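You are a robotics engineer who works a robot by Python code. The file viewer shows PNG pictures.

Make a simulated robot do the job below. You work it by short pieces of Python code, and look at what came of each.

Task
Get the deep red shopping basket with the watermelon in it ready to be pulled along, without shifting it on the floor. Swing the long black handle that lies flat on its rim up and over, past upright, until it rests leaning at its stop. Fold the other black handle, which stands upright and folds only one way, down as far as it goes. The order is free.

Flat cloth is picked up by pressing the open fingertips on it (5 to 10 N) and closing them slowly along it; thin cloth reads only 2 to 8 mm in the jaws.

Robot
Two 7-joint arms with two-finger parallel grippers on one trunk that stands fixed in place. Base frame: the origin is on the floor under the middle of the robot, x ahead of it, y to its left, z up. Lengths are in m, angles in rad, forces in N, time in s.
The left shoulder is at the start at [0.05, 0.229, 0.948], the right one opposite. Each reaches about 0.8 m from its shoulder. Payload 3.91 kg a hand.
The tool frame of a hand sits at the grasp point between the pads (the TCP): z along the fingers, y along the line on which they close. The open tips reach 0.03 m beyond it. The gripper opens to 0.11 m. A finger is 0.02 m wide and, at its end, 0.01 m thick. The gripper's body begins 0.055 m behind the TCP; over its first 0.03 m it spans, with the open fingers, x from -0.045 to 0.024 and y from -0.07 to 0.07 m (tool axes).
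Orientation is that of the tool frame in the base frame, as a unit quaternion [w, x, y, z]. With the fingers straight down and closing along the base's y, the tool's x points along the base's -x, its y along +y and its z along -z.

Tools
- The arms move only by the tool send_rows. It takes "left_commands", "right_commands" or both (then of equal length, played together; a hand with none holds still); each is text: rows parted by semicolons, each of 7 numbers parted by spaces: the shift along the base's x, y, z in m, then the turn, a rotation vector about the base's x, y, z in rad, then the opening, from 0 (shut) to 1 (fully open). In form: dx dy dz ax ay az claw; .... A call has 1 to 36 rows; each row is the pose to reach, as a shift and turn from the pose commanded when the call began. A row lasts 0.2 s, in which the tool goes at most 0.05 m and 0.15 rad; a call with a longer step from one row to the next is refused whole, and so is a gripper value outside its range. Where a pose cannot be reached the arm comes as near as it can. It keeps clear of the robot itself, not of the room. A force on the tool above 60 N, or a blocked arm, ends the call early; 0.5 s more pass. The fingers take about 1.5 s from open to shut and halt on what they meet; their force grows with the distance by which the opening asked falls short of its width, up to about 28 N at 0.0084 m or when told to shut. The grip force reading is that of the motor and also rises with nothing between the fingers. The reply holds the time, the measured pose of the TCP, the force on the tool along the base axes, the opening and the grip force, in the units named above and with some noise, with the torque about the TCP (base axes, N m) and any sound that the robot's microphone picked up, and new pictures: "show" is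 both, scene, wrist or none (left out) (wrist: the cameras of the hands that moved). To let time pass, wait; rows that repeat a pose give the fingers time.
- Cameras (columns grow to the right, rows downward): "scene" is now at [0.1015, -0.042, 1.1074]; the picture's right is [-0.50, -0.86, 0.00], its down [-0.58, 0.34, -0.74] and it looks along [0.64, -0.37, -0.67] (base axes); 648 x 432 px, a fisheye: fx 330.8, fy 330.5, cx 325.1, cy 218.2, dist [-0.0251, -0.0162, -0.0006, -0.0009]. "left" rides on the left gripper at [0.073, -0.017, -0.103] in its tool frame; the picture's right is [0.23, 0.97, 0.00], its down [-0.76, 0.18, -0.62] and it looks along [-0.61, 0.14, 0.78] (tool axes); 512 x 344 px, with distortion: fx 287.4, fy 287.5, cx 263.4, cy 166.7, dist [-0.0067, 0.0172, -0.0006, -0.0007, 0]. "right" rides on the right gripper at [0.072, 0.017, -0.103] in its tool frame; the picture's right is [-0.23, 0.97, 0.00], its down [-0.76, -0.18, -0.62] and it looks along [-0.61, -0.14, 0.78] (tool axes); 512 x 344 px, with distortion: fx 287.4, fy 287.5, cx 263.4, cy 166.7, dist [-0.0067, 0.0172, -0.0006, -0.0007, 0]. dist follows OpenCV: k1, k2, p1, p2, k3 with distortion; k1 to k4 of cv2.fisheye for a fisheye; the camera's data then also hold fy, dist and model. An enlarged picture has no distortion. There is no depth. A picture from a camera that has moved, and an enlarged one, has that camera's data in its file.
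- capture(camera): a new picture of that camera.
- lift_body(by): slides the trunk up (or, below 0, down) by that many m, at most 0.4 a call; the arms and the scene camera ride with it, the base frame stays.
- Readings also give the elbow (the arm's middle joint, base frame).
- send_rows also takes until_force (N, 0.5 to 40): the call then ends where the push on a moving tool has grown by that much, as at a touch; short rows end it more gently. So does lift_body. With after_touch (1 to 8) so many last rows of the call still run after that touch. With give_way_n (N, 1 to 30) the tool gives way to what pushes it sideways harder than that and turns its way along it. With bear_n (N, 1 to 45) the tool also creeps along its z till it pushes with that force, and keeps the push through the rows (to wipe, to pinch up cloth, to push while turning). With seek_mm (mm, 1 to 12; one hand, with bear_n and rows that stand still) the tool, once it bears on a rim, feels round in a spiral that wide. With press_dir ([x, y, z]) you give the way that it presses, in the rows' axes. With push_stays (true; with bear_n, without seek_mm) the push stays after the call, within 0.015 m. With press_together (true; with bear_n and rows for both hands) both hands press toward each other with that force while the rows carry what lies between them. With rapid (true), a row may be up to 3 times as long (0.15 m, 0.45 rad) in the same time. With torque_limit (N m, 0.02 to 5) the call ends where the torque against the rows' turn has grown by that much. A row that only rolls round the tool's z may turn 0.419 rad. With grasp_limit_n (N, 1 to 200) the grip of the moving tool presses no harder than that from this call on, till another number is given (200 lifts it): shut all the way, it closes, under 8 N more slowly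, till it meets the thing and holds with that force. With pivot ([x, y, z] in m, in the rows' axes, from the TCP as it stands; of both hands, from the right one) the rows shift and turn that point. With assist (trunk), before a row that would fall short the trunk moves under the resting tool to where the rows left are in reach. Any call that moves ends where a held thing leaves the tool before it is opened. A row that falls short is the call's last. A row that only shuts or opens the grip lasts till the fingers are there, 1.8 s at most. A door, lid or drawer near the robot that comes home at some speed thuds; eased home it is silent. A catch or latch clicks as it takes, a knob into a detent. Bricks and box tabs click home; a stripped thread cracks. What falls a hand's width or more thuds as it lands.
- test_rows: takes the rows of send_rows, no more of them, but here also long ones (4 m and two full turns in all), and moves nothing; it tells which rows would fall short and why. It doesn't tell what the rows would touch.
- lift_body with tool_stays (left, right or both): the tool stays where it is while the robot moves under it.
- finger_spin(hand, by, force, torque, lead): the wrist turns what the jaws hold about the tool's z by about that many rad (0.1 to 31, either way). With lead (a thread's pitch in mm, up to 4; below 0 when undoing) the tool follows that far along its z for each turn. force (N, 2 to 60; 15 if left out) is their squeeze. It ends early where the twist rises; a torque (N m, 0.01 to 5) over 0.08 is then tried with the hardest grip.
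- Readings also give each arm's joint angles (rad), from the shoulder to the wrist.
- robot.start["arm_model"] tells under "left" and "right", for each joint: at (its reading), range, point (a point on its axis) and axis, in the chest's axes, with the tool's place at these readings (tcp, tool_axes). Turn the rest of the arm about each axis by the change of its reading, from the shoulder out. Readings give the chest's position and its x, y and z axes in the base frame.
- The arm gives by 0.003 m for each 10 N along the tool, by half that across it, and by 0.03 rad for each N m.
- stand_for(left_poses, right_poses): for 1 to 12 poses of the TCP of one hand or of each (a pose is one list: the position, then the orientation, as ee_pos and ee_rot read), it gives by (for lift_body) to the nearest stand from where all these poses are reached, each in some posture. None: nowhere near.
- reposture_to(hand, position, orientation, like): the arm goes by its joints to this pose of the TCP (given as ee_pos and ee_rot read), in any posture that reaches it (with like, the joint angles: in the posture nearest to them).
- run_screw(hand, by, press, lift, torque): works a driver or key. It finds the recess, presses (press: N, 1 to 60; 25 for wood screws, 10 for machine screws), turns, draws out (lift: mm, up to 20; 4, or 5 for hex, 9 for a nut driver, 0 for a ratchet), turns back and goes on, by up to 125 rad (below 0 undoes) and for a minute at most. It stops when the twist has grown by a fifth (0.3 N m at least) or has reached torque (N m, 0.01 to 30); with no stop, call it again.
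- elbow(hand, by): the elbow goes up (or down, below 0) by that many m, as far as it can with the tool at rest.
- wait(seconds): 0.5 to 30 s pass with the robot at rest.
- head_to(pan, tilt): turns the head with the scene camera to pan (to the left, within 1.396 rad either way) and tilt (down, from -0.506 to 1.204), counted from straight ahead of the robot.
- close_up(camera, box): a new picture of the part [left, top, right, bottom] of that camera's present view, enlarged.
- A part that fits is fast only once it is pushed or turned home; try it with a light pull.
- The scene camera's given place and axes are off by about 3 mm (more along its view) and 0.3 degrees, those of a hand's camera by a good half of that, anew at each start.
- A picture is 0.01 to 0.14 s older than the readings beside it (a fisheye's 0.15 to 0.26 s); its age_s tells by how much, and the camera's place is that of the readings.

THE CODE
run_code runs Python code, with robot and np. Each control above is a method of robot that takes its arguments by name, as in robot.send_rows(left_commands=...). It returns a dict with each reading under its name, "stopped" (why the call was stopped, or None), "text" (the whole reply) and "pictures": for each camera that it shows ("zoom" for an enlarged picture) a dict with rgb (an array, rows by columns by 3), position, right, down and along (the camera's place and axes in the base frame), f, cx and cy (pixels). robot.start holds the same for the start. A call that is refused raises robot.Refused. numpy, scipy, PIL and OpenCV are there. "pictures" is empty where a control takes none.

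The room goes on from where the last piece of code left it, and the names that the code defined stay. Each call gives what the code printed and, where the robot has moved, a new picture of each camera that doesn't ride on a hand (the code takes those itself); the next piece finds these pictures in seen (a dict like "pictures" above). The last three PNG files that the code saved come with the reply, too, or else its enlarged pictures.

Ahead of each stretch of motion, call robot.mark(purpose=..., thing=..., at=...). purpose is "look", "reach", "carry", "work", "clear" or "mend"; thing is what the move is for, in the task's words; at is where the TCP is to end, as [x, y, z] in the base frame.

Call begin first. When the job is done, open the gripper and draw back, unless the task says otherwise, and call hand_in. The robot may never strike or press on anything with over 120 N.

Request:
begin()

```text
The code runs in /workdir/runs/start0.
clock: 0.0
left_ee_pos: [0.474, -0.0778, 1.0604]
left_ee_rot: [0.001, 0.0, 1.0, -0.001]
left_ft_force: [-0.3, 0.6, 0.0]
left_moment: [0.01, -0.01, 0.0]
left_opening: 0.1102
left_grasp_force: 0.0
left_joint angles: [2.192, -0.323, -1.573, 0.422, -1.117, 2.011, -2.292]
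left_elbow: [0.2813, 0.1129, 1.115]
right_ee_pos: [0.3201, -0.4445, 0.9992]
right_ee_rot: [0.0, 0.0, 1.0, 0.0]
right_ft_force: [-0.4, 0.8, -0.4]
right_moment: [-0.01, 0.03, -0.01]
right_opening: 0.11
right_grasp_force: 0.1
right_joint angles: [0.122, 1.95, 0.365, 1.751, 2.065, -1.95, 0.323]
right_elbow: [0.0499, -0.5149, 1.0714]
trunk travel left (down, up): [-0.168, 0.335]
chest position: [0.0005, -0.0001, 0.9474]
chest axes: [[1.0, -0.0002, 0.0], [0.0002, 1.0, 0.0], [0.0, 0.0, 1.0]]
head pan, tilt: [-0.525, 0.735]
at 0 s; pictures: scene
```

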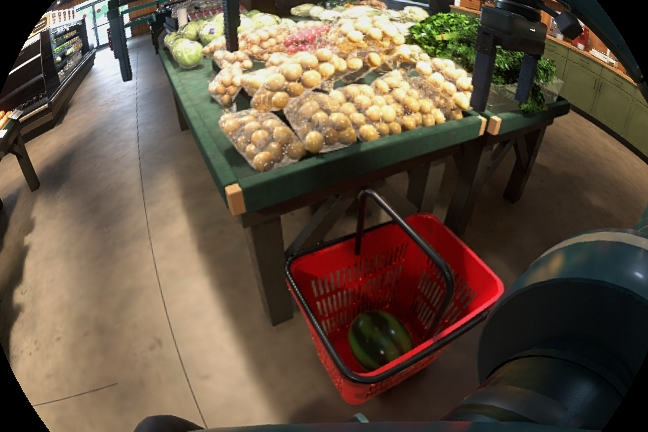

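```python
import cv2, json
from PIL import Image
print(robot.start.keys())
print(robot.start['text'])
print(json.dumps(robot.start['arm_model'],default=lambda o:np.array(o).tolist()))
r=robot.close_up(camera='scene',box=[270,170,520,420])
print(r['text'])
z=r['pictures']['zoom']; print({k:v for k,v in z.items() if k!='rgb'}, z['rgb'].shape)
Z0=z
s=robot.start['pictures']['scene']; print({k:v for k,v in s.items() if k!='rgb'})
S0=s
```

```text
dict_keys(['stopped', 'text', 'clock', 'left_ee_pos', 'left_ee_rot', 'left_ft_force', 'left_moment', 'left_opening', 'left_grasp_force', 'left_joint angles', 'left_elbow', 'right_ee_pos', 'right_ee_rot', 'right_ft_force', 'right_moment', 'right_opening', 'right_grasp_force', 'right_joint angles', 'right_elbow', 'trunk travel left (down, up)', 'chest position', 'chest axes', 'head pan, tilt', 'pictures', 'arm_model'])
clock: 0.0
left_ee_pos: [0.474, -0.0778, 1.0604]
left_ee_rot: [0.001, 0.0, 1.0, -0.001]
left_ft_force: [-0.3, 0.6, 0.0]
left_moment: [0.01, -0.01, 0.0]
left_opening: 0.1102
left_grasp_force: 0.0
left_joint angles: [2.192, -0.323, -1.573, 0.422, -1.117, 2.011, -2.292]
left_elbow: [0.2813, 0.1129, 1.115]
right_ee_pos: [0.3201, -0.4445, 0.9992]
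right_ee_rot: [0.0, 0.0, 1.0, 0.0]
right_ft_force: [-0.4, 0.8, -0.4]
right_moment: [-0.01, 0.03, -0.01]
right_opening: 0.11
right_grasp_force: 0.1
right_joint angles: [0.122, 1.95, 0.365, 1.751, 2.065, -1.95, 0.323]
right_elbow: [0.0499, -0.5149, 1.0714]
trunk travel left (down, up): [-0.168, 0.335]
chest position: [0.0005, -0.0001, 0.9474]
chest axes: [[1.0, -0.0002, 0.0], [0.0002, 1.0, 0.0], [0.0, 0.0, 1.0]]
head pan, tilt: [-0.525, 0.735]
{"left": {"at": [2.19213, -0.32306, -1.57237, 0.42324, -1.11753, 2.00992, -2.29162], "range": [[-1.15192, 2.96706], [-0.40143, 2.56563], [-2.56563, 2.56563], [0.03491, 2.51327], [-2.86234, 2.86234], [-2.00713, 2.00713], [-3.00197, 3.00197]], "point": [[0.05, 0.1646, 0.0], [0.05, 0.229, 0.0], [0.1217, 0.1995, 0.0513], [0.2839, 0.1116, 0.1674], [0.3523, 0.0611, 0.2163], [0.4741, -0.0773, 0.3034], [0.4742, -0.0774, 0.2484]], "axis": [[0.0, -1.0, 0.0], [-0.5821, 0.0, 0.8131], [-0.771, 0.3174, -0.552], [0.5825, 0.0015, -0.8128], [-0.5974, 0.6789, -0.4269], [0.7506, 0.6608, 0.0004], [-0.0016, 0.0012, 1.0]], "slides": [false, false, false, false, false, false, false], "tcp": [0.4744, -0.0776, 0.1134], "tool_axes": [[-1.0, -0.001, -0.0016], [-0.001, 1.0, -0.0012], [0.0016, -0.0012, -1.0]]}, "right": {"at": [0.122, 1.94988, 0.3639, 1.75022, 2.06438, -1.94918, 0.32358], "range": [[-1.15192, 2.96706], [-0.40143, 2.56563], [-2.56563, 2.56563], [0.03491, 2.51327], [-2.86234, 2.86234], [-2.00713, 2.00713], [-3.00197, 3.00197]], "point": [[0.05, -0.1646, 0.0], [0.05, -0.229, 0.0], [0.0458, -0.3154, 0.0342], [0.0538, -0.5144, 0.1227], [0.1406, -0.5038, 0.167], [0.3204, -0.4436, 0.2423], [0.3204, -0.4436, 0.1873]], "axis": [[0.0, -1.0, 0.0], [-0.9926, 0.0, -0.1218], [-0.0451, -0.929, 0.3673], [-0.459, 0.3458, 0.8184], [0.8811, 0.2953, 0.3694], [0.3178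, -0.9482, 0.0001], [0.0, -0.0001, -1.0]], "slides": [false, false, false, false, false, false, false], "tcp": [0.3204, -0.4436, 0.0523], "tool_axes": [[-1.0, 0.0002, 0.0], [0.0002, 1.0, -0.0001], [0.0, -0.0001, -1.0]]}}
1.90 times; it has an f, cx and cy of its own
{'position': array([ 0.1015, -0.042 ,  1.1074]), 'right': array([-0.5019, -0.8649,  0.    ]), 'down': array([-0.5795,  0.3363, -0.7423]), 'along': array([ 0.642 , -0.3726, -0.6701]), 'f': 629.5, 'cx': 124.6, 'cy': 106.4, 'age_s': 0.231} (648, 648, 3)
{'position': array([ 0.1015, -0.042 ,  1.1074]), 'right': array([-0.5019, -0.8649,  0.    ]), 'down': array([-0.5795,  0.3363, -0.7423]), 'along': array([ 0.642 , -0.3726, -0.6701]), 'f': 330.8, 'cx': 325.1, 'cy': 218.2, 'fy': 330.5, 'dist': array([-0.0251, -0.0162, -0.0006, -0.0009]), 'model': 'fisheye', 'age_s': 0.231}
at 0 s; pictures: 002_zoom.png
```

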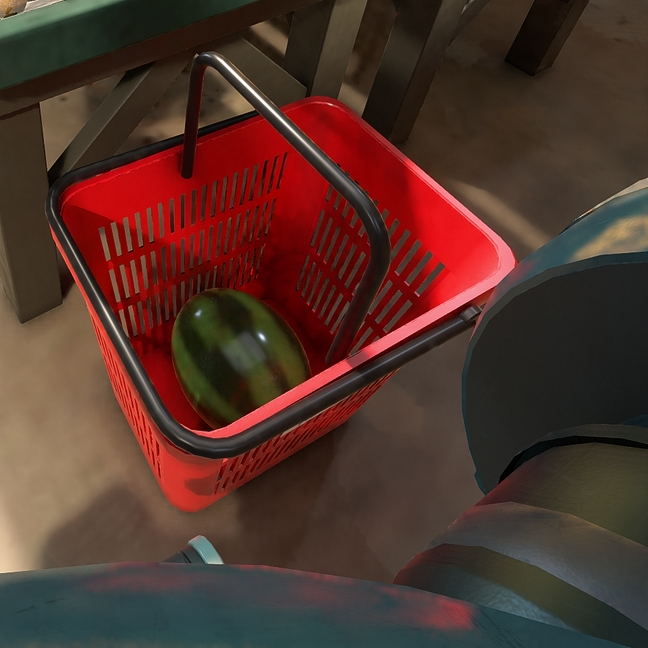

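```python
R0=robot.capture(camera='right')['pictures']['right']
L0=robot.capture(camera='left')['pictures']['left']
def info(p): print({k:v for k,v in p.items() if k!='rgb'})
def save(p,name,s=1):
    im=Image.fromarray(p['rgb'] if isinstance(p,dict) else p)
    if s!=1: im=im.resize((int(im.width*s),int(im.height*s)),Image.LANCZOS)
    im.save(name)
info(R0);info(L0)
save(R0,'r0.png',2);save(L0,'l0.png',2)
```

```text
{'position': array([ 0.2485, -0.4255,  1.1043]), 'right': array([ 0.2279,  0.9736, -0.0017]), 'down': array([ 0.7618, -0.1773,  0.6231]), 'along': array([ 0.6063, -0.1433, -0.7822]), 'f': 287.4, 'cx': 263.4, 'cy': 166.7, 'fy': 287.5, 'dist': array([-0.0067,  0.0172, -0.0006, -0.0007,  0.    ]), 'model': 'radial', 'age_s': 0.031}
{'position': array([ 0.4019, -0.0939,  1.1649]), 'right': array([-0.2289,  0.9735, -0.001 ]), 'down': array([0.7603, 0.1794, 0.6243]), 'along': array([ 0.6079,  0.1421, -0.7812]), 'f': 287.4, 'cx': 263.4, 'cy': 166.7, 'fy': 287.5, 'dist': array([-0.0067,  0.0172, -0.0006, -0.0007,  0.    ]), 'model': 'radial', 'age_s': 0.041}
at 0 s; pictures: r0.png, l0.png
```

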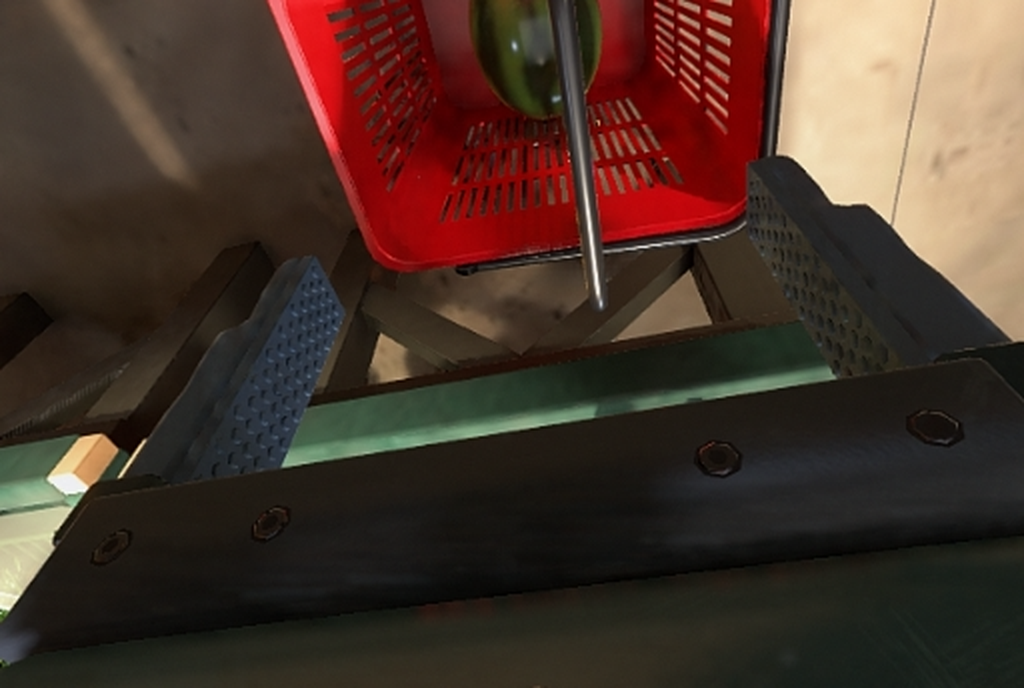

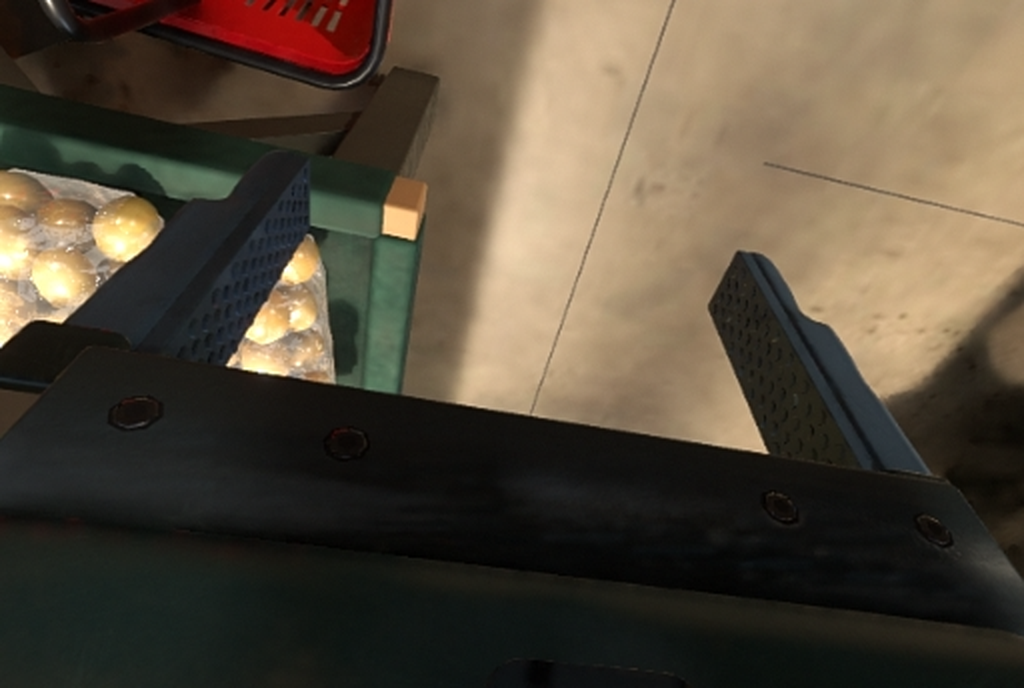

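```python
def zoom(cam,box):
    return robot.close_up(camera=cam,box=box)['pictures']['zoom']
ZA=zoom('scene',[420,270,510,360]); ZB=zoom('scene',[340,180,440,280]); ZC=zoom('right',[130,0,410,180])
for z in (ZA,ZB,ZC): info(z); print(z['rgb'].shape)
def gam(a,g=0.6): return (255*(a/255.)**g).astype(np.uint8)
save(gam(ZA['rgb']),'a.png',1.5);save(gam(ZB['rgb']),'b.png',1.5);save(gam(ZC['rgb']),'c.png',2)
```

```text
{'position': array([ 0.1015, -0.042 ,  1.1074]), 'right': array([-0.5019, -0.8649,  0.    ]), 'down': array([-0.5795,  0.3363, -0.7423]), 'along': array([ 0.642 , -0.3726, -0.6701]), 'f': 1648.2, 'cx': -492.0, 'cy': -248.0, 'age_s': 0.231}
(648, 648, 3)
{'position': array([ 0.1015, -0.042 ,  1.1074]), 'right': array([-0.5019, -0.8649,  0.    ]), 'down': array([-0.5795,  0.3363, -0.7423]), 'along': array([ 0.642 , -0.3726, -0.6701]), 'f': 2006.1, 'cx': -90.7, 'cy': 246.8, 'age_s': 0.231}
(648, 648, 3)
{'position': array([ 0.2485, -0.4255,  1.1043]), 'right': array([ 0.2279,  0.9736, -0.0017]), 'down': array([ 0.7618, -0.1773,  0.6231]), 'along': array([ 0.6063, -0.1433, -0.7822]), 'f': 525.1, 'cx': 243.6, 'cy': 312.6, 'age_s': 0.031}
(346, 512, 3)
at 0 s; pictures: a.png, b.png, c.png
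```

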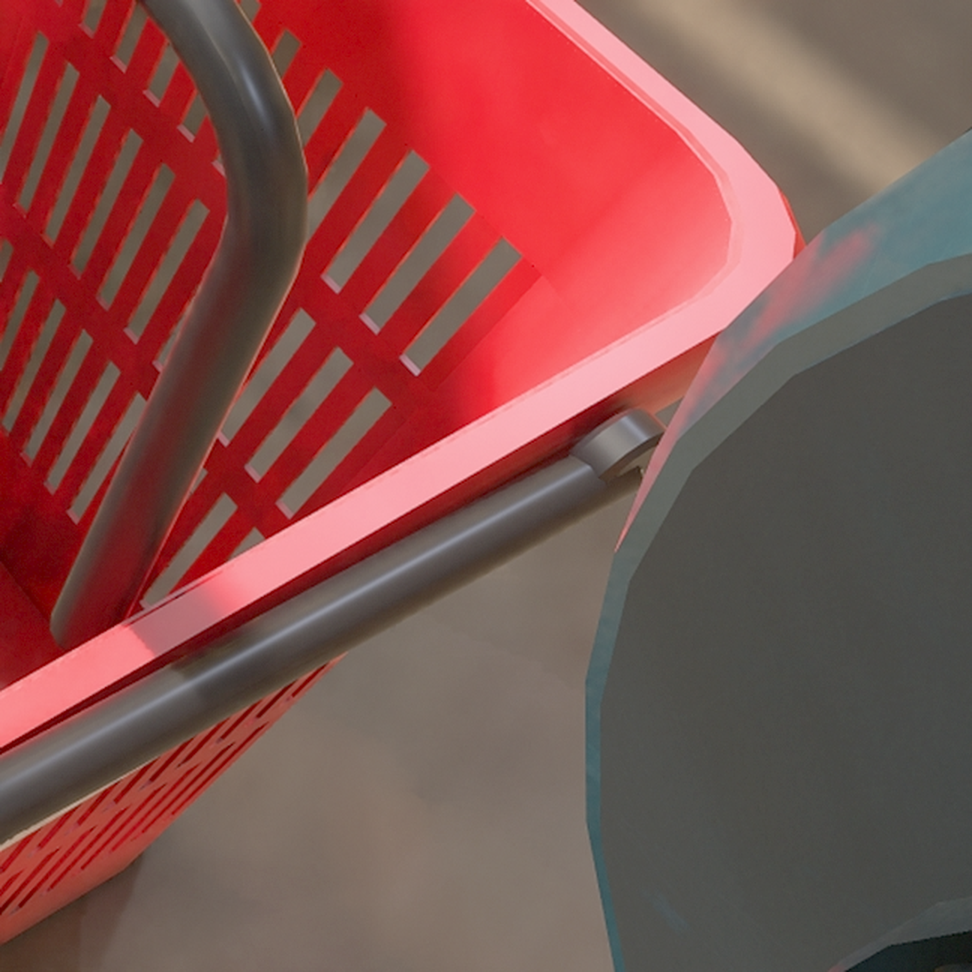

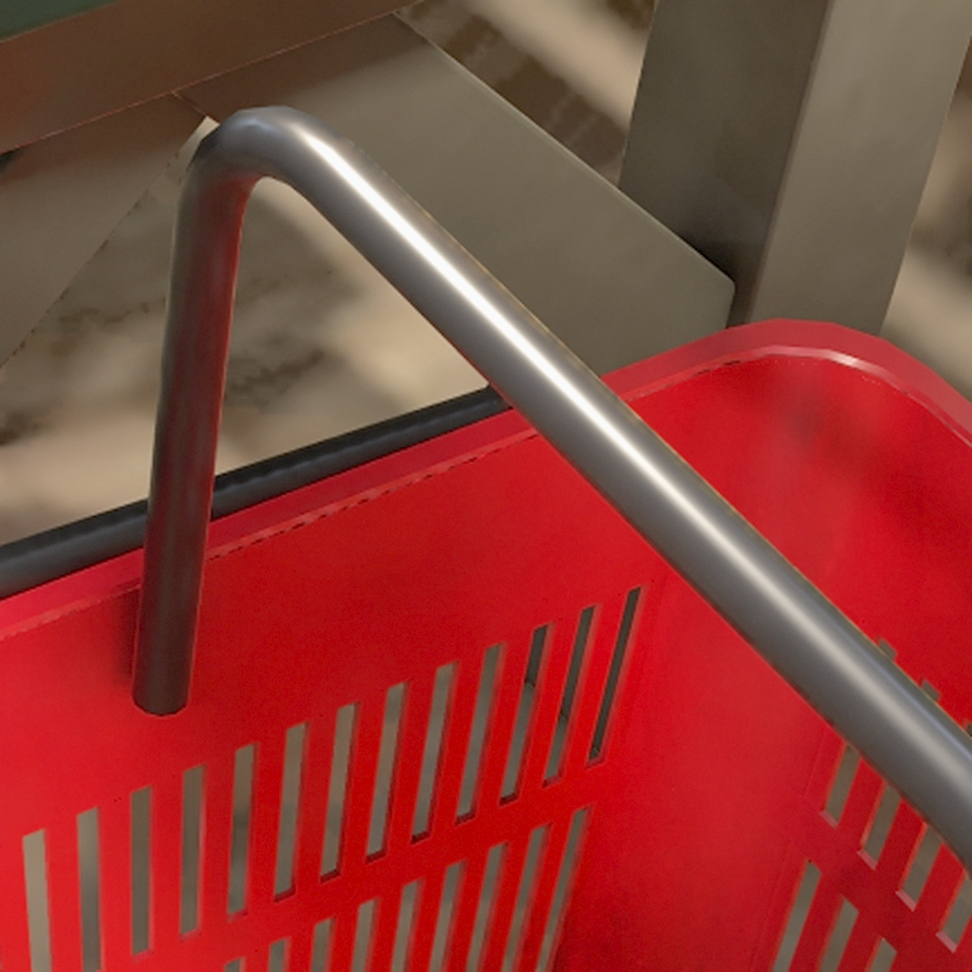

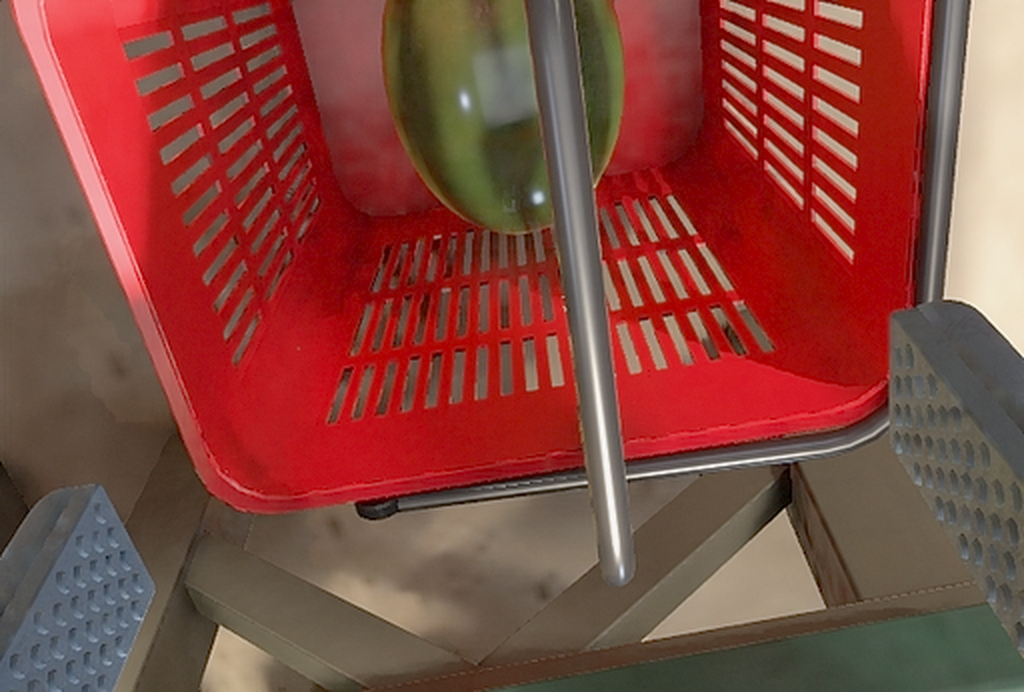

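```python
def ray(p,u,v):
    K=np.array([[p['f'],0,p['cx']],[0,p.get('fy',p['f']),p['cy']],[0,0,1.]])
    pt=np.array([[[u,v]]],float)
    if p.get('model')=='fisheye': x,y=cv2.fisheye.undistortPoints(pt,K,np.array(p['dist'],float))[0,0]
    elif 'dist' in p: x,y=cv2.undistortPoints(pt,K,np.array(p['dist'],float))[0,0]
    else: x,y=(u-p['cx'])/p['f'],(v-p['cy'])/p['f']
    d=x*np.array(p['right'])+y*np.array(p['down'])+np.array(p['along'])
    return np.array(p['position']),d/np.linalg.norm(d)
def proj(p,P):
    P=np.atleast_2d(np.array(P,float))-np.array(p['position'])
    C=np.stack([P@p['right'],P@p['down'],P@p['along']],1)
    K=np.array([[p['f'],0,p['cx']],[0,p.get('fy',p['f']),p['cy']],[0,0,1.]])
    if p.get('model')=='fisheye': return cv2.fisheye.projectPoints(C[None],np.zeros(3),np.zeros(3),K,np.array(p['dist'],float))[0][0]
    return cv2.projectPoints(C,np.zeros(3),np.zeros(3),K,np.array(p.get('dist',np.zeros(5)),float))[0][:,0]
def tri(*rs):
    A=np.zeros((3,3));b=np.zeros(3)
    for o,d in rs:
        M=np.eye(3)-np.outer(d,d);A+=M;b+=M@o
    X=np.linalg.solve(A,b)
    return X.round(4),[round(float(np.linalg.norm(np.cross(X-o,d))),4) for o,d in rs]
def onz(r,z):
    o,d=r; return (o+d*(z-o[2])/d[2]).round(4)
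# far hinge
print('far hinge',tri(ray(ZB,505/1.5,392/1.5),ray(ZC,377/2,508/2)))
# upper-right slot on far wall (top end)
print('slot',tri(ray(ZB,635/1.5,590/1.5),ray(ZC,331/2,423/2)))
print('slot',tri(ray(Z0,103,227),ray(ZC,769/2,350/2)))
print('corner',tri(ray(ZB,835/1.5,325/1.5),ray(ZC,232/2,503/2)))
print('short top',tri(ray(ZB,255/1.5,140/1.5),ray(ZC,617/2,565/2)))
ZL=zoom('left',[0,0,240,160]); info(ZL); save(gam(ZL['rgb']),'a.png',2)
ZD=zoom('scene',[275,235,365,325]); ZE=zoom('scene',[310,320,410,420])
save(gam(ZD['rgb']),'b.png',1.5);save(gam(ZE['rgb']),'c.png',1.5)
```

```text
far hinge (array([ 0.6464, -0.6079,  0.418 ]), [0.0026, 0.0026])
slot (array([ 0.6011, -0.6398,  0.347 ]), [0.0046, 0.0046])
slot (array([ 0.6118, -0.2978,  0.3594]), [0.0048, 0.0048])
corner (array([ 0.6006, -0.7045,  0.4429]), [0.0054, 0.0054])
short top (array([ 0.5815, -0.4337,  0.6378]), [0.0033, 0.0033])
{'position': array([ 0.4019, -0.0939,  1.1649]), 'right': array([-0.2289,  0.9735, -0.001 ]), 'down': array([0.7603, 0.1794, 0.6243]), 'along': array([ 0.6079,  0.1421, -0.7812]), 'f': 618.6, 'cx': 562.1, 'cy': 358.9, 'age_s': 0.041}
at 0 s; pictures: a.png, b.png, c.png
```

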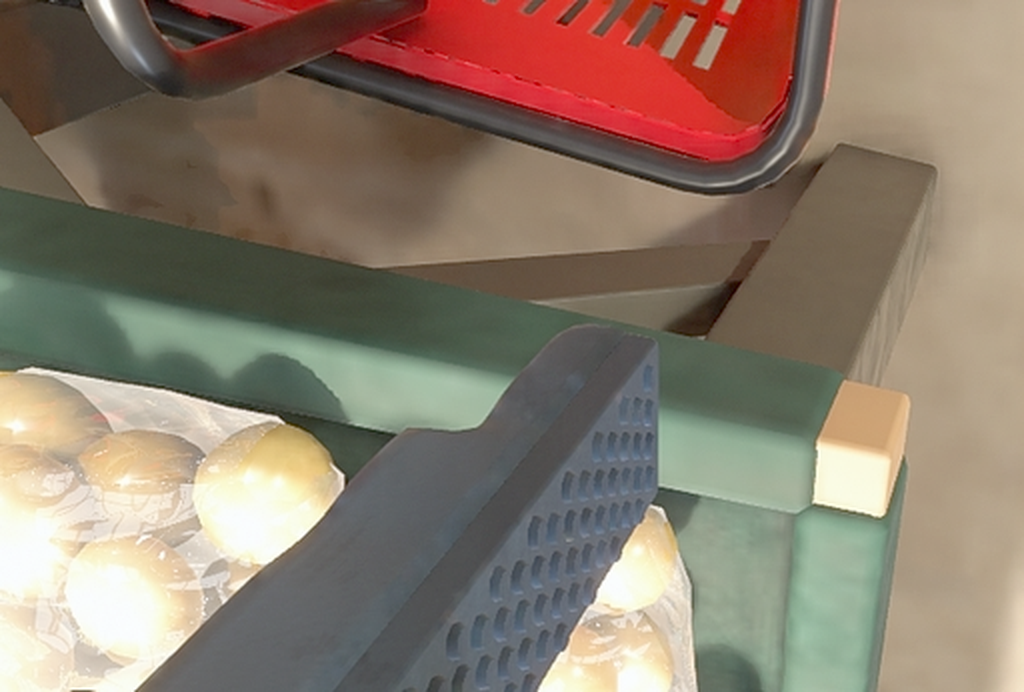

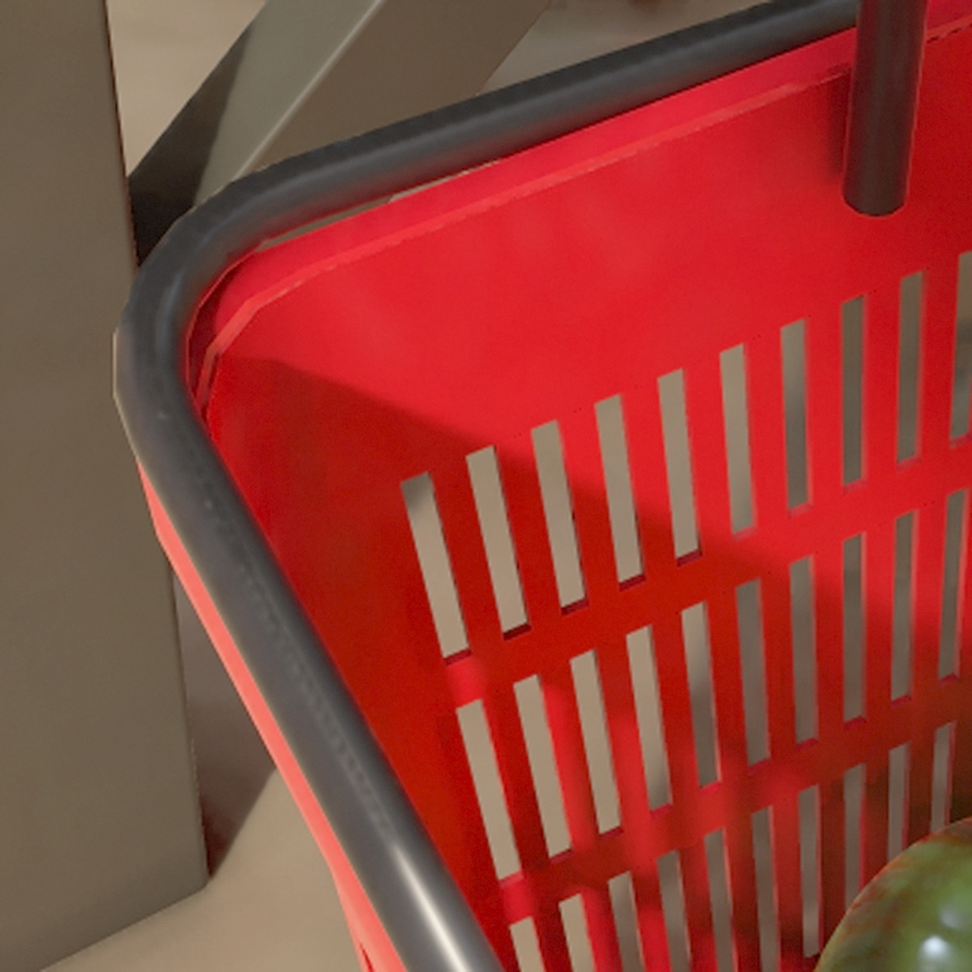

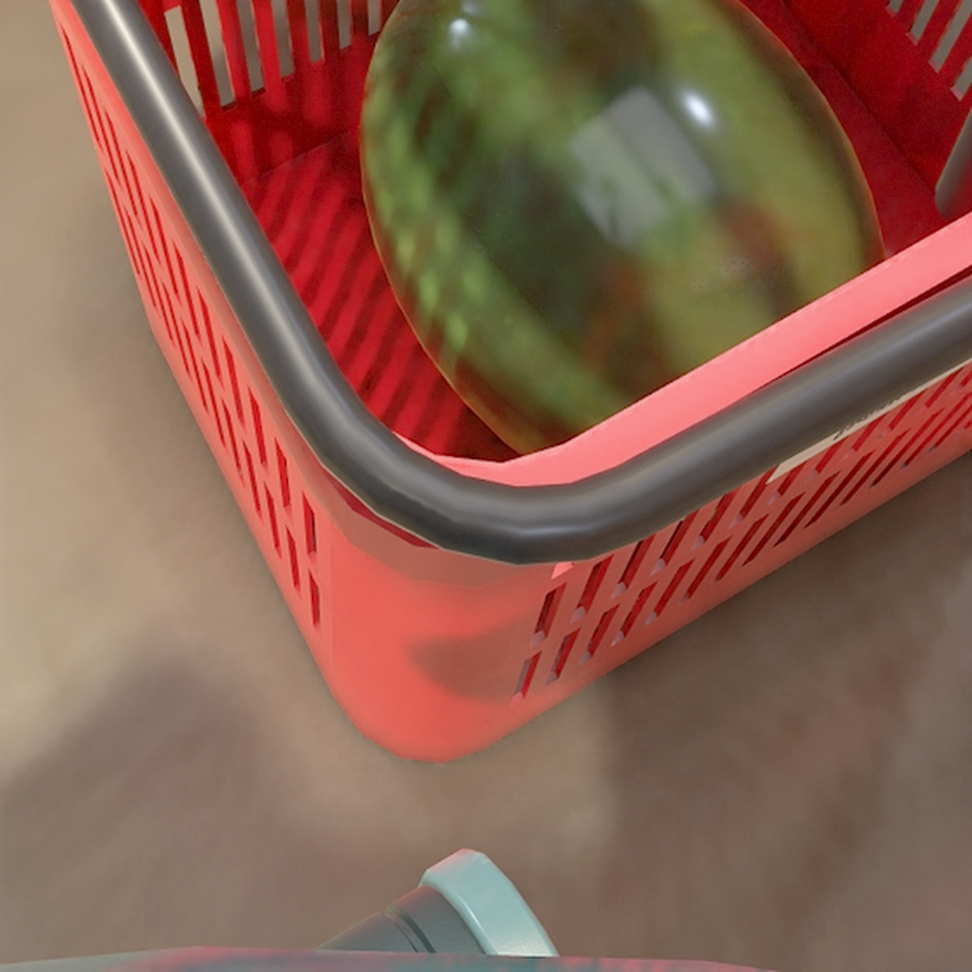

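```python
from scipy.optimize import least_squares
from scipy.spatial.transform import Rotation as Rot
def U(c,yaw,w,L,rc,th,n=12):
    # c hinge mid; axis ex; th=0 points along +ey, th=90deg up
    ex=np.array([np.cos(yaw),np.sin(yaw),0]);ey=np.array([-np.sin(yaw),np.cos(yaw),0]);ez=np.array([0,0,1.])
    er=np.cos(th)*ey+np.sin(th)*ez
    pts=[(-w,0)]+[(-w+rc-rc*np.cos(a),L-rc+rc*np.sin(a)) for a in np.linspace(0,np.pi/2,n)]+[(w-rc+rc*np.sin(a),L-rc+rc*np.cos(a)) for a in np.linspace(0,np.pi/2,n)]+[(w,0)]
    return np.array([np.array(c)+a*ex+b*er for a,b in pts])
def raydist(o,d,P):
    Q=P-o; Q=Q-np.outer(Q@d,d)
    A=Q[:-1];B=Q[1:]-A
    t=np.clip(-(A*B).sum(1)/(B*B).sum(1),0,1)
    C=A+t[:,None]*B; dd=np.linalg.norm(C,axis=1); i=dd.argmin()
    return dd[i]*np.sign(np.cross(B[i],C[i])@d)
longpts=[(ZD,1.5,0,[(800,17),(500,125),(300,198),(200,255),(152,340),(175,440),(280,630),(440,945)]),
(ZE,1.5,0,[(110,20),(230,235),(330,410),(420,490),(530,525),(630,505),(800,410),(960,325)]),
(ZA,1.5,0,[(0,797),(300,630),(560,492)]),
(ZL,2,2,[(310,65),(500,118),(700,175),(770,160),(805,100),(818,20)]),
(ZC,2,1,[(952,10),(940,160),(930,290),(870,435),(800,452),(650,470),(500,490),(410,503)]),
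(ZB,1.5,0,[(10,567),(130,527),(300,465),(480,406)])]
shortpts=[(ZB,1.5,0,[(161,690),(180,500),(203,280),(217,185),(265,143),(330,175),(500,338),(700,540),(950,800)]),
(ZA,1.5,0,[(190,10),(255,130),(265,220),(215,350),(150,490),(98,605)]),
(ZC,2,1,[(548,10),(575,230),(600,430),(617,565)]),
(ZL,2,2,[(105,10),(135,55),(175,75),(250,55),(340,22)])]
def adj(r,ci,x):
    o,d=r; a=x[15+6*ci:21+6*ci]
    return o+a[:3],Rot.from_rotvec(a[3:]).apply(d)
def model(x):
    yaw=x[3]
    Pl=U(x[:3],yaw,x[4],x[5],x[6],x[7])
    ey=np.array([-np.sin(yaw),np.cos(yaw),0])
    cs=np.array([x[0],x[1],x[9]])+ey*x[8]
    Ps=U(cs,yaw,x[10],x[11],x[12],x[13])
    return Pl,Ps,cs
def res(x):
    Pl,Ps,cs=model(x);R=[]
    for pts,P in((longpts,Pl),(shortpts,Ps)):
        for p,s,ci,l in pts:
            for u,v in l: R.append(raydist(*adj(ray(p,u/s,v/s),ci,x),P)/0.001)
    for p,s,ci,uv,X in [(ZC,2,1,(377,508),Pl[-1]),(ZA,1.5,0,(622,455),Pl[0]),(ZB,1.5,0,(160,700),Ps[-1]),(ZA,1.5,0,(88,625),Ps[0]),(ZL,2,2,(415,-3),Ps[-1])]:
        o,d=adj(ray(p,uv[0]/s,uv[1]/s),ci,x); R+=list(np.cross(X-o,d)/0.003)
    for ci in range(3):
        a=x[15+6*ci:21+6*ci];k=1 if ci==0 else .6
        R+=list(a[:3]/(0.003*k))+list(a[3:]/(0.005*k))
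    R.append(x[14])
    return np.array(R)
x0=np.r_[0.43,-0.6,0.42,0,0.21,0.39,0.05,0.05, 0.16,0.39,0.17,0.25,0.05,1.57,0,np.zeros(18)]
f=least_squares(res,x0,loss='soft_l1');X=f.x
print(X[:14].round(4),X[15:].round(4)); print(res(X).round(1))
print('sd',np.sqrt(np.diag(np.linalg.inv(f.jac.T@f.jac)))[:14].round(4))
Pl,Ps,cs=model(X); print(cs,Pl[[0,12,13,-1]],Ps[[0,12,13,-1]])
def overlay(p,curves,name,s=1.5,g=0.7):
    im=cv2.resize(gam(p['rgb'],g),None,fx=s,fy=s,interpolation=cv2.INTER_CUBIC)
    for P in curves:
        P=np.array(P);Q=np.concatenate([np.linspace(a,b,8) for a,b in zip(P[:-1],P[1:])])
        Q=Q[(Q-p['position'])@p['along']>0.02]
        if len(Q)==0: continue
        uv=(proj(p,Q)+.5)*s-.5
        cv2.polylines(im,[np.clip(uv,-5000,5000).round().astype(np.int32)],False,(0,255,0),1,cv2.LINE_AA)
    Image.fromarray(im).save(name)
overlay(Z0,[Pl,Ps],'a.png')
print('table corner',tri(ray(S0,227,187),ray(ZL,885/2,515/2)))
ZT=zoom('scene',[200,90,520,300]); save(gam(ZT['rgb']),'b.png',2)
```

```text
[ 0.4271 -0.5845  0.4576 -0.0534  0.1953  0.3737  0.0628  0.0371  0.1606
  0.4251  0.1595  0.2366  0.0489  1.5743] [ 0.0004 -0.0014  0.0067 -0.0025 -0.0053  0.0021 -0.0009  0.0003 -0.0002
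  0.0004  0.003   0.0006  0.0007  0.0001 -0.0009  0.0001 -0.0018 -0.0007]
[ 0.1 -1.3 -2.2  0.2  1.7 -0.1 -0.9  0.6  1.4  0.  -1.  -1.3 -0.5 -0.4
 -0.3  1.  -0.5  0.3  2.5  0.8 -1.3 -1.7  0.3 -0.3  0.9 -0.7 -0.4  0.2
  2.6  0.6 -0.7 -0.7  0.1  0.3 -0.   1.2  0.5 -0.  -0.1  0.2  0.3  0.3
  0.1 -0.7 -0.   1.7  0.1  0.1  0.6  0.1 -0.  -0.5  0.  -0.1  0.   0.3
 -1.  -0.9  0.4 -0.1 -0.3 -0.2 -0.2 -0.1  0.4  0.6 -0.4  0.2  0.2  0.
 -1.1 -0.4 -0.1  0.8 -0.   0.2  0.1 -0.5  2.2 -0.5 -1.1  0.4 -0.5  0.2
 -0.1  0.1  1.   0.2  0.4  0.1 -0.5  0.  -0.6 -0.2  0. ]
sd [0.0028 0.0047 0.0073 0.004  0.0017 0.0046 0.0023 0.0071 0.0034 0.0081
 0.0015 0.0051 0.0032 0.0073]
[ 0.43562788 -0.42416538  0.42512638] [[ 0.23200276 -0.57409021  0.45759535]
 [ 0.31464    -0.20450702  0.47147601]
 [ 0.57935331 -0.21866388  0.47147601]
 [ 0.62210134 -0.59495267  0.45759535]] [[ 0.27635509 -0.41564748  0.42512638]
 [ 0.32517421 -0.41908709  0.66172792]
 [ 0.54599317 -0.43089648  0.66172792]
 [ 0.59490068 -0.43268329  0.42512638]]
table corner (array([ 0.6763, -0.1346,  0.705 ]), [0.0014, 0.0014])
at 0 s; pictures: a.png, b.png
```

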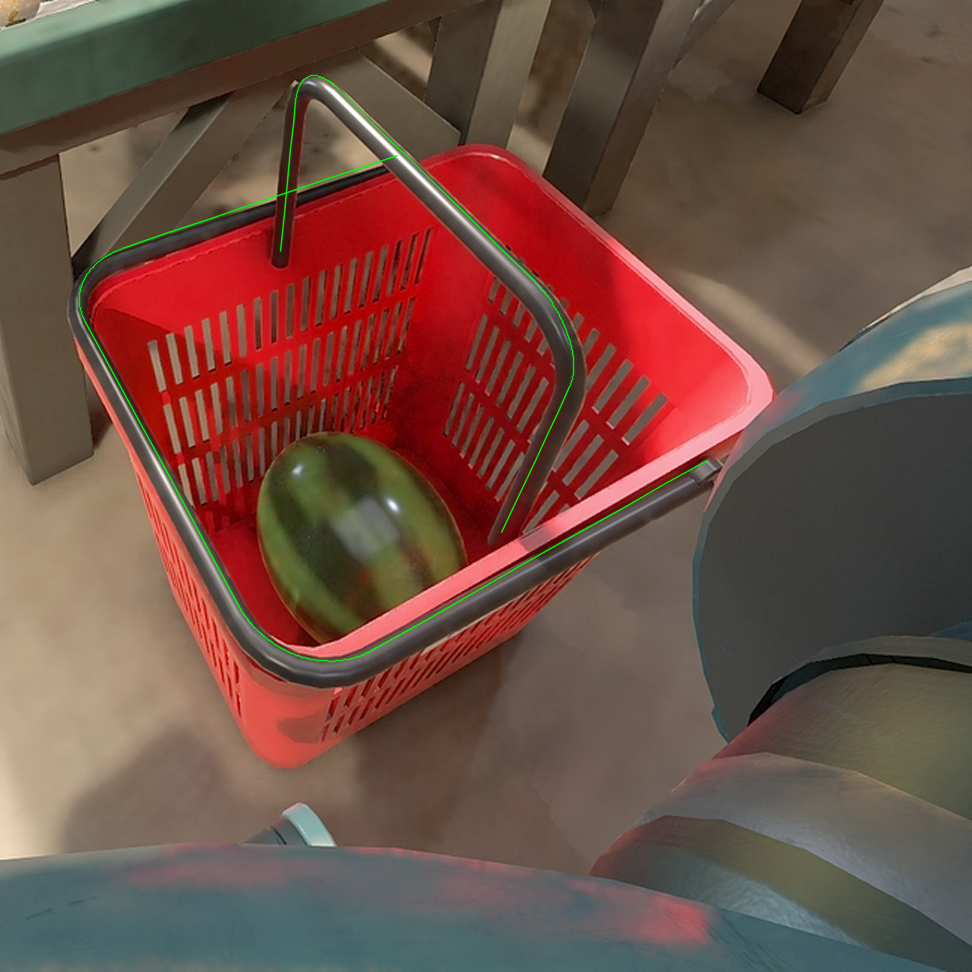

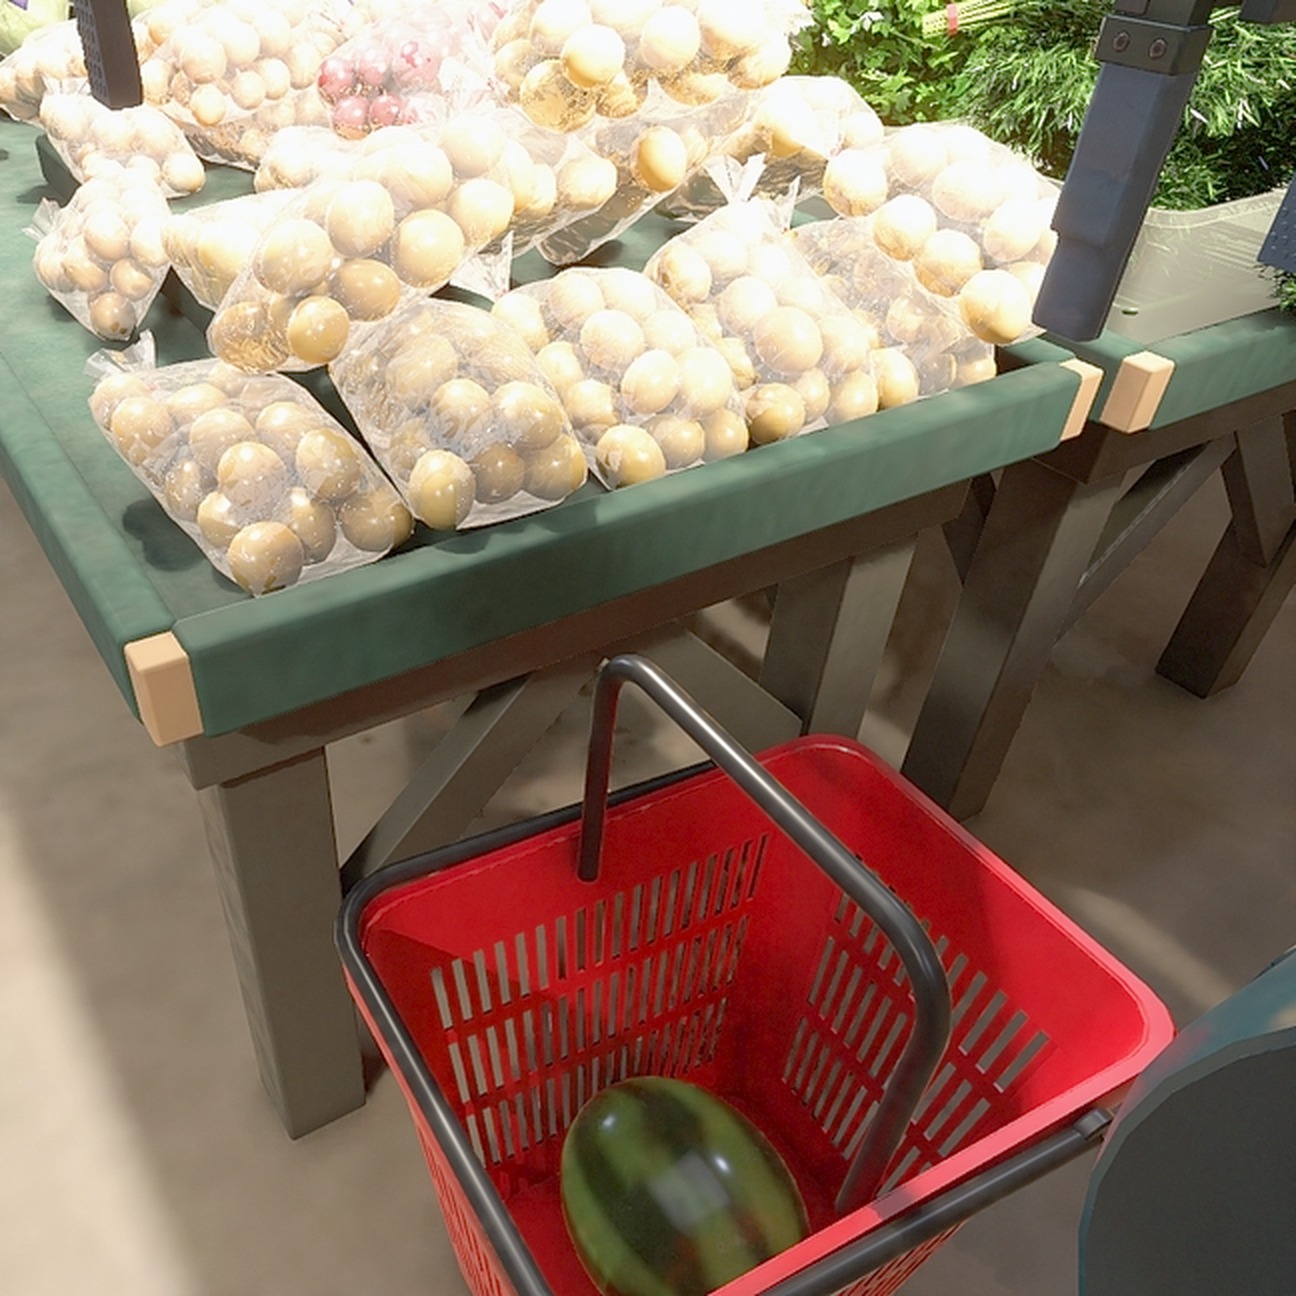

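```python
def R_(p,s,ci,u,v): return adj(ray(p,u/s,v/s),ci,X)
yaw=X[3];ex=np.array([np.cos(yaw),np.sin(yaw),0]);ey=np.array([-np.sin(yaw),np.cos(yaw),0]);ez=np.array([0,0,1.])
def loc(P): d=np.array(P)-cs; return np.array([d@ex,d@ey,P[2]]).round(4)
for H in (0.45,0.46,0.47):
    print('H',H)
    print(' -y end inner: scene',loc(onz(R_(ZA,1.5,0,600,60),H)),'right',loc(onz(R_(ZC,2,1,128,250),H)))
    print(' -y end outer: scene',loc(onz(R_(ZA,1.5,0,660,75),H)),'right',loc(onz(R_(ZC,2,1,106,250),H)))
    print(' far inner: scene',loc(onz(R_(ZB,1.5,0,400,478),H)),'right',loc(onz(R_(ZC,2,1,500,467),H)),'left',loc(onz(R_(ZL,2,2,560,97),H)))
    print(' near inner',loc(onz(R_(ZA,1.5,0,400,465),H)),'outer',loc(onz(R_(ZA,1.5,0,400,517),H)))
    print(' +y inner right',loc(onz(R_(ZC,2,1,920,150),H)),'left',loc(onz(R_(ZL,2,2,796,40),H)))
print('table L',tri(R_(ZT,2,0,128,645),R_(ZL,2,2,885,515)), tri(R_(ZT,2,0,160,745),R_(ZL,2,2,908,395)))
print('table R',tri(R_(ZT,2,0,1080,435),R_(R0,2,1,103,434)), tri(R_(ZT,2,0,1128,433),R_(R0,2,1,103,434)))
print('edge',onz(R_(ZT,2,0,200,660),0.705),onz(R_(ZT,2,0,1080,378),0.705))
def quat(R): q=R.as_quat(); return [q[3],q[0],q[1],q[2]]
def fromq(q): return Rot.from_quat([q[1],q[2],q[3],q[0]])
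Rdown=fromq([0,0,1,0])
def ori(phi,psi):
    # phi: wrist leans to +y ; psi: wrist leans to -x (about closing axis)
    return Rot.from_rotvec([0,0,yaw])*Rot.from_rotvec([-np.radians(phi),0,0])*Rot.from_rotvec([0,-np.radians(psi),0])*Rdown
print(ori(45,10).as_matrix().round(3))
cur=dict(p=np.array(robot.start['right_ee_pos']),R=fromq(robot.start['right_ee_rot']))
def rows(path):
    return '; '.join(' '.join('%.5f'%v for v in list(p-cur['p'])+list((R*cur['R'].inv()).as_rotvec())+[g]) for p,R,g in path)
def sp(th,dx=0): return cs+ex*dx+X[11]*(np.cos(np.radians(th))*ey+np.sin(np.radians(th))*ez)
def lp(th,dx=0): return X[:3]+ex*dx+X[5]*(np.cos(np.radians(th))*ey+np.sin(np.radians(th))*ez)
for psi in (0,10):
    R=ori(45,psi); a=R.apply([0,0,1])
    path=[(sp(90,-.02)-a*0.09,R,.5)]+[(sp(t,-.02)-a*0.018,R,.2) for t in range(90,201,15)]
    R=ori(20,psi); a=R.apply([0,0,1])
    path+=[(lp(2,-.02)-a*0.09,R,.5)]+[(lp(t,-.02)-a*0.018,ori(20+t/7,psi),.2) for t in range(2,145,15)]
    print(psi,robot.test_rows(right_commands=rows(path))['text'])
```

```text
H 0.45
 -y end inner: scene [-0.0897 -0.2776  0.45  ] right [-0.0087 -0.2703  0.45  ]
 -y end outer: scene [-0.1034 -0.2904  0.45  ] right [-0.0111 -0.2836  0.45  ]
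 far inner: scene [ 0.1866 -0.1035  0.45  ] right [ 0.1824 -0.069   0.45  ] left [0.1799 0.0842 0.45  ]
 near inner [-0.1686 -0.1046  0.45  ] outer [-0.1806 -0.0922  0.45  ]
 +y inner right [0.017  0.2081 0.45  ] left [0.118  0.2006 0.45  ]
H 0.46
 -y end inner: scene [-0.0937 -0.268   0.46  ] right [-0.0114 -0.2663  0.46  ]
 -y end outer: scene [-0.1071 -0.2806  0.46  ] right [-0.0138 -0.2795  0.46  ]
 far inner: scene [ 0.1785 -0.0964  0.46  ] right [ 0.1768 -0.0681  0.46  ] left [0.1766 0.0876 0.46  ]
 near inner [-0.1714 -0.0975  0.46  ] outer [-0.1831 -0.0853  0.46  ]
 +y inner right [0.0139 0.2048 0.46  ] left [0.1156 0.2023 0.46  ]
H 0.47
 -y end inner: scene [-0.0977 -0.2583  0.47  ] right [-0.0141 -0.2624  0.47  ]
 -y end outer: scene [-0.1109 -0.2707  0.47  ] right [-0.0164 -0.2753  0.47  ]
 far inner: scene [ 0.1703 -0.0895  0.47  ] right [ 0.1711 -0.0672  0.47  ] left [0.1735 0.091  0.47  ]
 near inner [-0.1741 -0.0906  0.47  ] outer [-0.1858 -0.0786  0.47  ]
 +y inner right [0.0107 0.2014 0.47  ] left [0.1133 0.2041 0.47  ]
table L (array([ 0.6674, -0.1324,  0.7223]), [0.0007, 0.0007]) (array([ 0.6424, -0.1332,  0.663 ]), [0.0004, 0.0004])
table R (array([ 0.6802, -1.0712,  0.6127]), [0.0158, 0.0158]) (array([ 0.6187, -1.005 ,  0.6646]), [0.0008, 0.0008])
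edge [ 0.6555 -0.1701  0.705 ] [ 0.6611 -0.9747  0.705 ]
[[-0.99   0.038  0.136]
 [-0.07   0.706 -0.705]
 [-0.123 -0.707 -0.696]]
0 right hand would fall short: row 5, 6, 7, 8, 9, 10, 11, 12, 13, 20 (row 5: joint 1, 2 at its end (1 is at the shoulder); short by 0.029 m and 0.0 rad; the last pose is in reach with the trunk moved by -0.05 m; with assist the robot looks for a place from which the rows are in reach)
10 right hand would fall short: row 5, 6, 7, 8, 9, 10, 11, 12, 13, 20 (row 5: joint 1 at its end (1 is at the shoulder); short by 0.005 m and 0.0 rad; another posture of the arm reaches the last pose; with assist the robot looks for a place from which the rows are in reach)
at 0 s; pictures: scene
```

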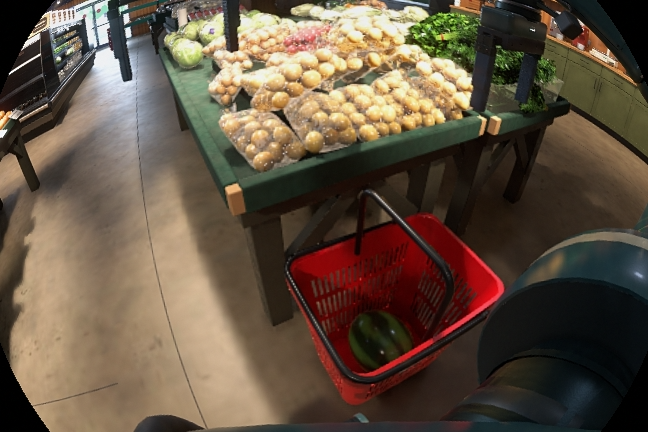

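```python
ZU=zoom('scene',[215,160,305,250]); ZV=zoom('scene',[440,90,520,170]); ZW=zoom('right',[0,170,150,270])
save(gam(ZU['rgb'],.8),'a.png',1.5);save(gam(ZV['rgb'],.8),'b.png',1.5);save(gam(ZW['rgb'],.9),'c.png',2)
for H in (0.64,0.65,0.66,0.67):
    print(H,'right',onz(R_(R0,2,1,312,405),H),onz(R_(R0,2,1,800,321),H),onz(R_(ZC,2,1,980,605),H),'scene',onz(R_(ZT,2,0,210,737),H),onz(R_(ZT,2,0,1055,445),H),'left',onz(R_(ZL,2,2,0,187),H),onz(R_(ZL,2,2,835,372),H))
```

```text
0.64 right [ 0.6514 -0.7727  0.64  ] [ 0.6521 -0.2364  0.64  ] [ 0.6529 -0.2402  0.64  ] scene [ 0.6615 -0.1678  0.64  ] [ 0.6636 -0.9784  0.64  ] left [ 0.6483 -0.5039  0.64  ] [ 0.6499 -0.1683  0.64  ]
0.65 right [ 0.6427 -0.7652  0.65  ] [ 0.6434 -0.2405  0.65  ] [ 0.6442 -0.2442  0.65  ] scene [ 0.6497 -0.1652  0.65  ] [ 0.6517 -0.9586  0.65  ] left [ 0.6436 -0.4961  0.65  ] [ 0.6452 -0.1669  0.65  ]
0.66 right [ 0.634  -0.7577  0.66  ] [ 0.6347 -0.2445  0.66  ] [ 0.6355 -0.2481  0.66  ] scene [ 0.6379 -0.1625  0.66  ] [ 0.6399 -0.9389  0.66  ] left [ 0.6389 -0.4882  0.66  ] [ 0.6405 -0.1655  0.66  ]
0.67 right [ 0.6253 -0.7502  0.67  ] [ 0.626  -0.2486  0.67  ] [ 0.6267 -0.2521  0.67  ] scene [ 0.6261 -0.1599  0.67  ] [ 0.6281 -0.9192  0.67  ] left [ 0.6342 -0.4804  0.67  ] [ 0.6358 -0.164   0.67  ]
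at 0 s; pictures: a.png, b.png, c.png
```

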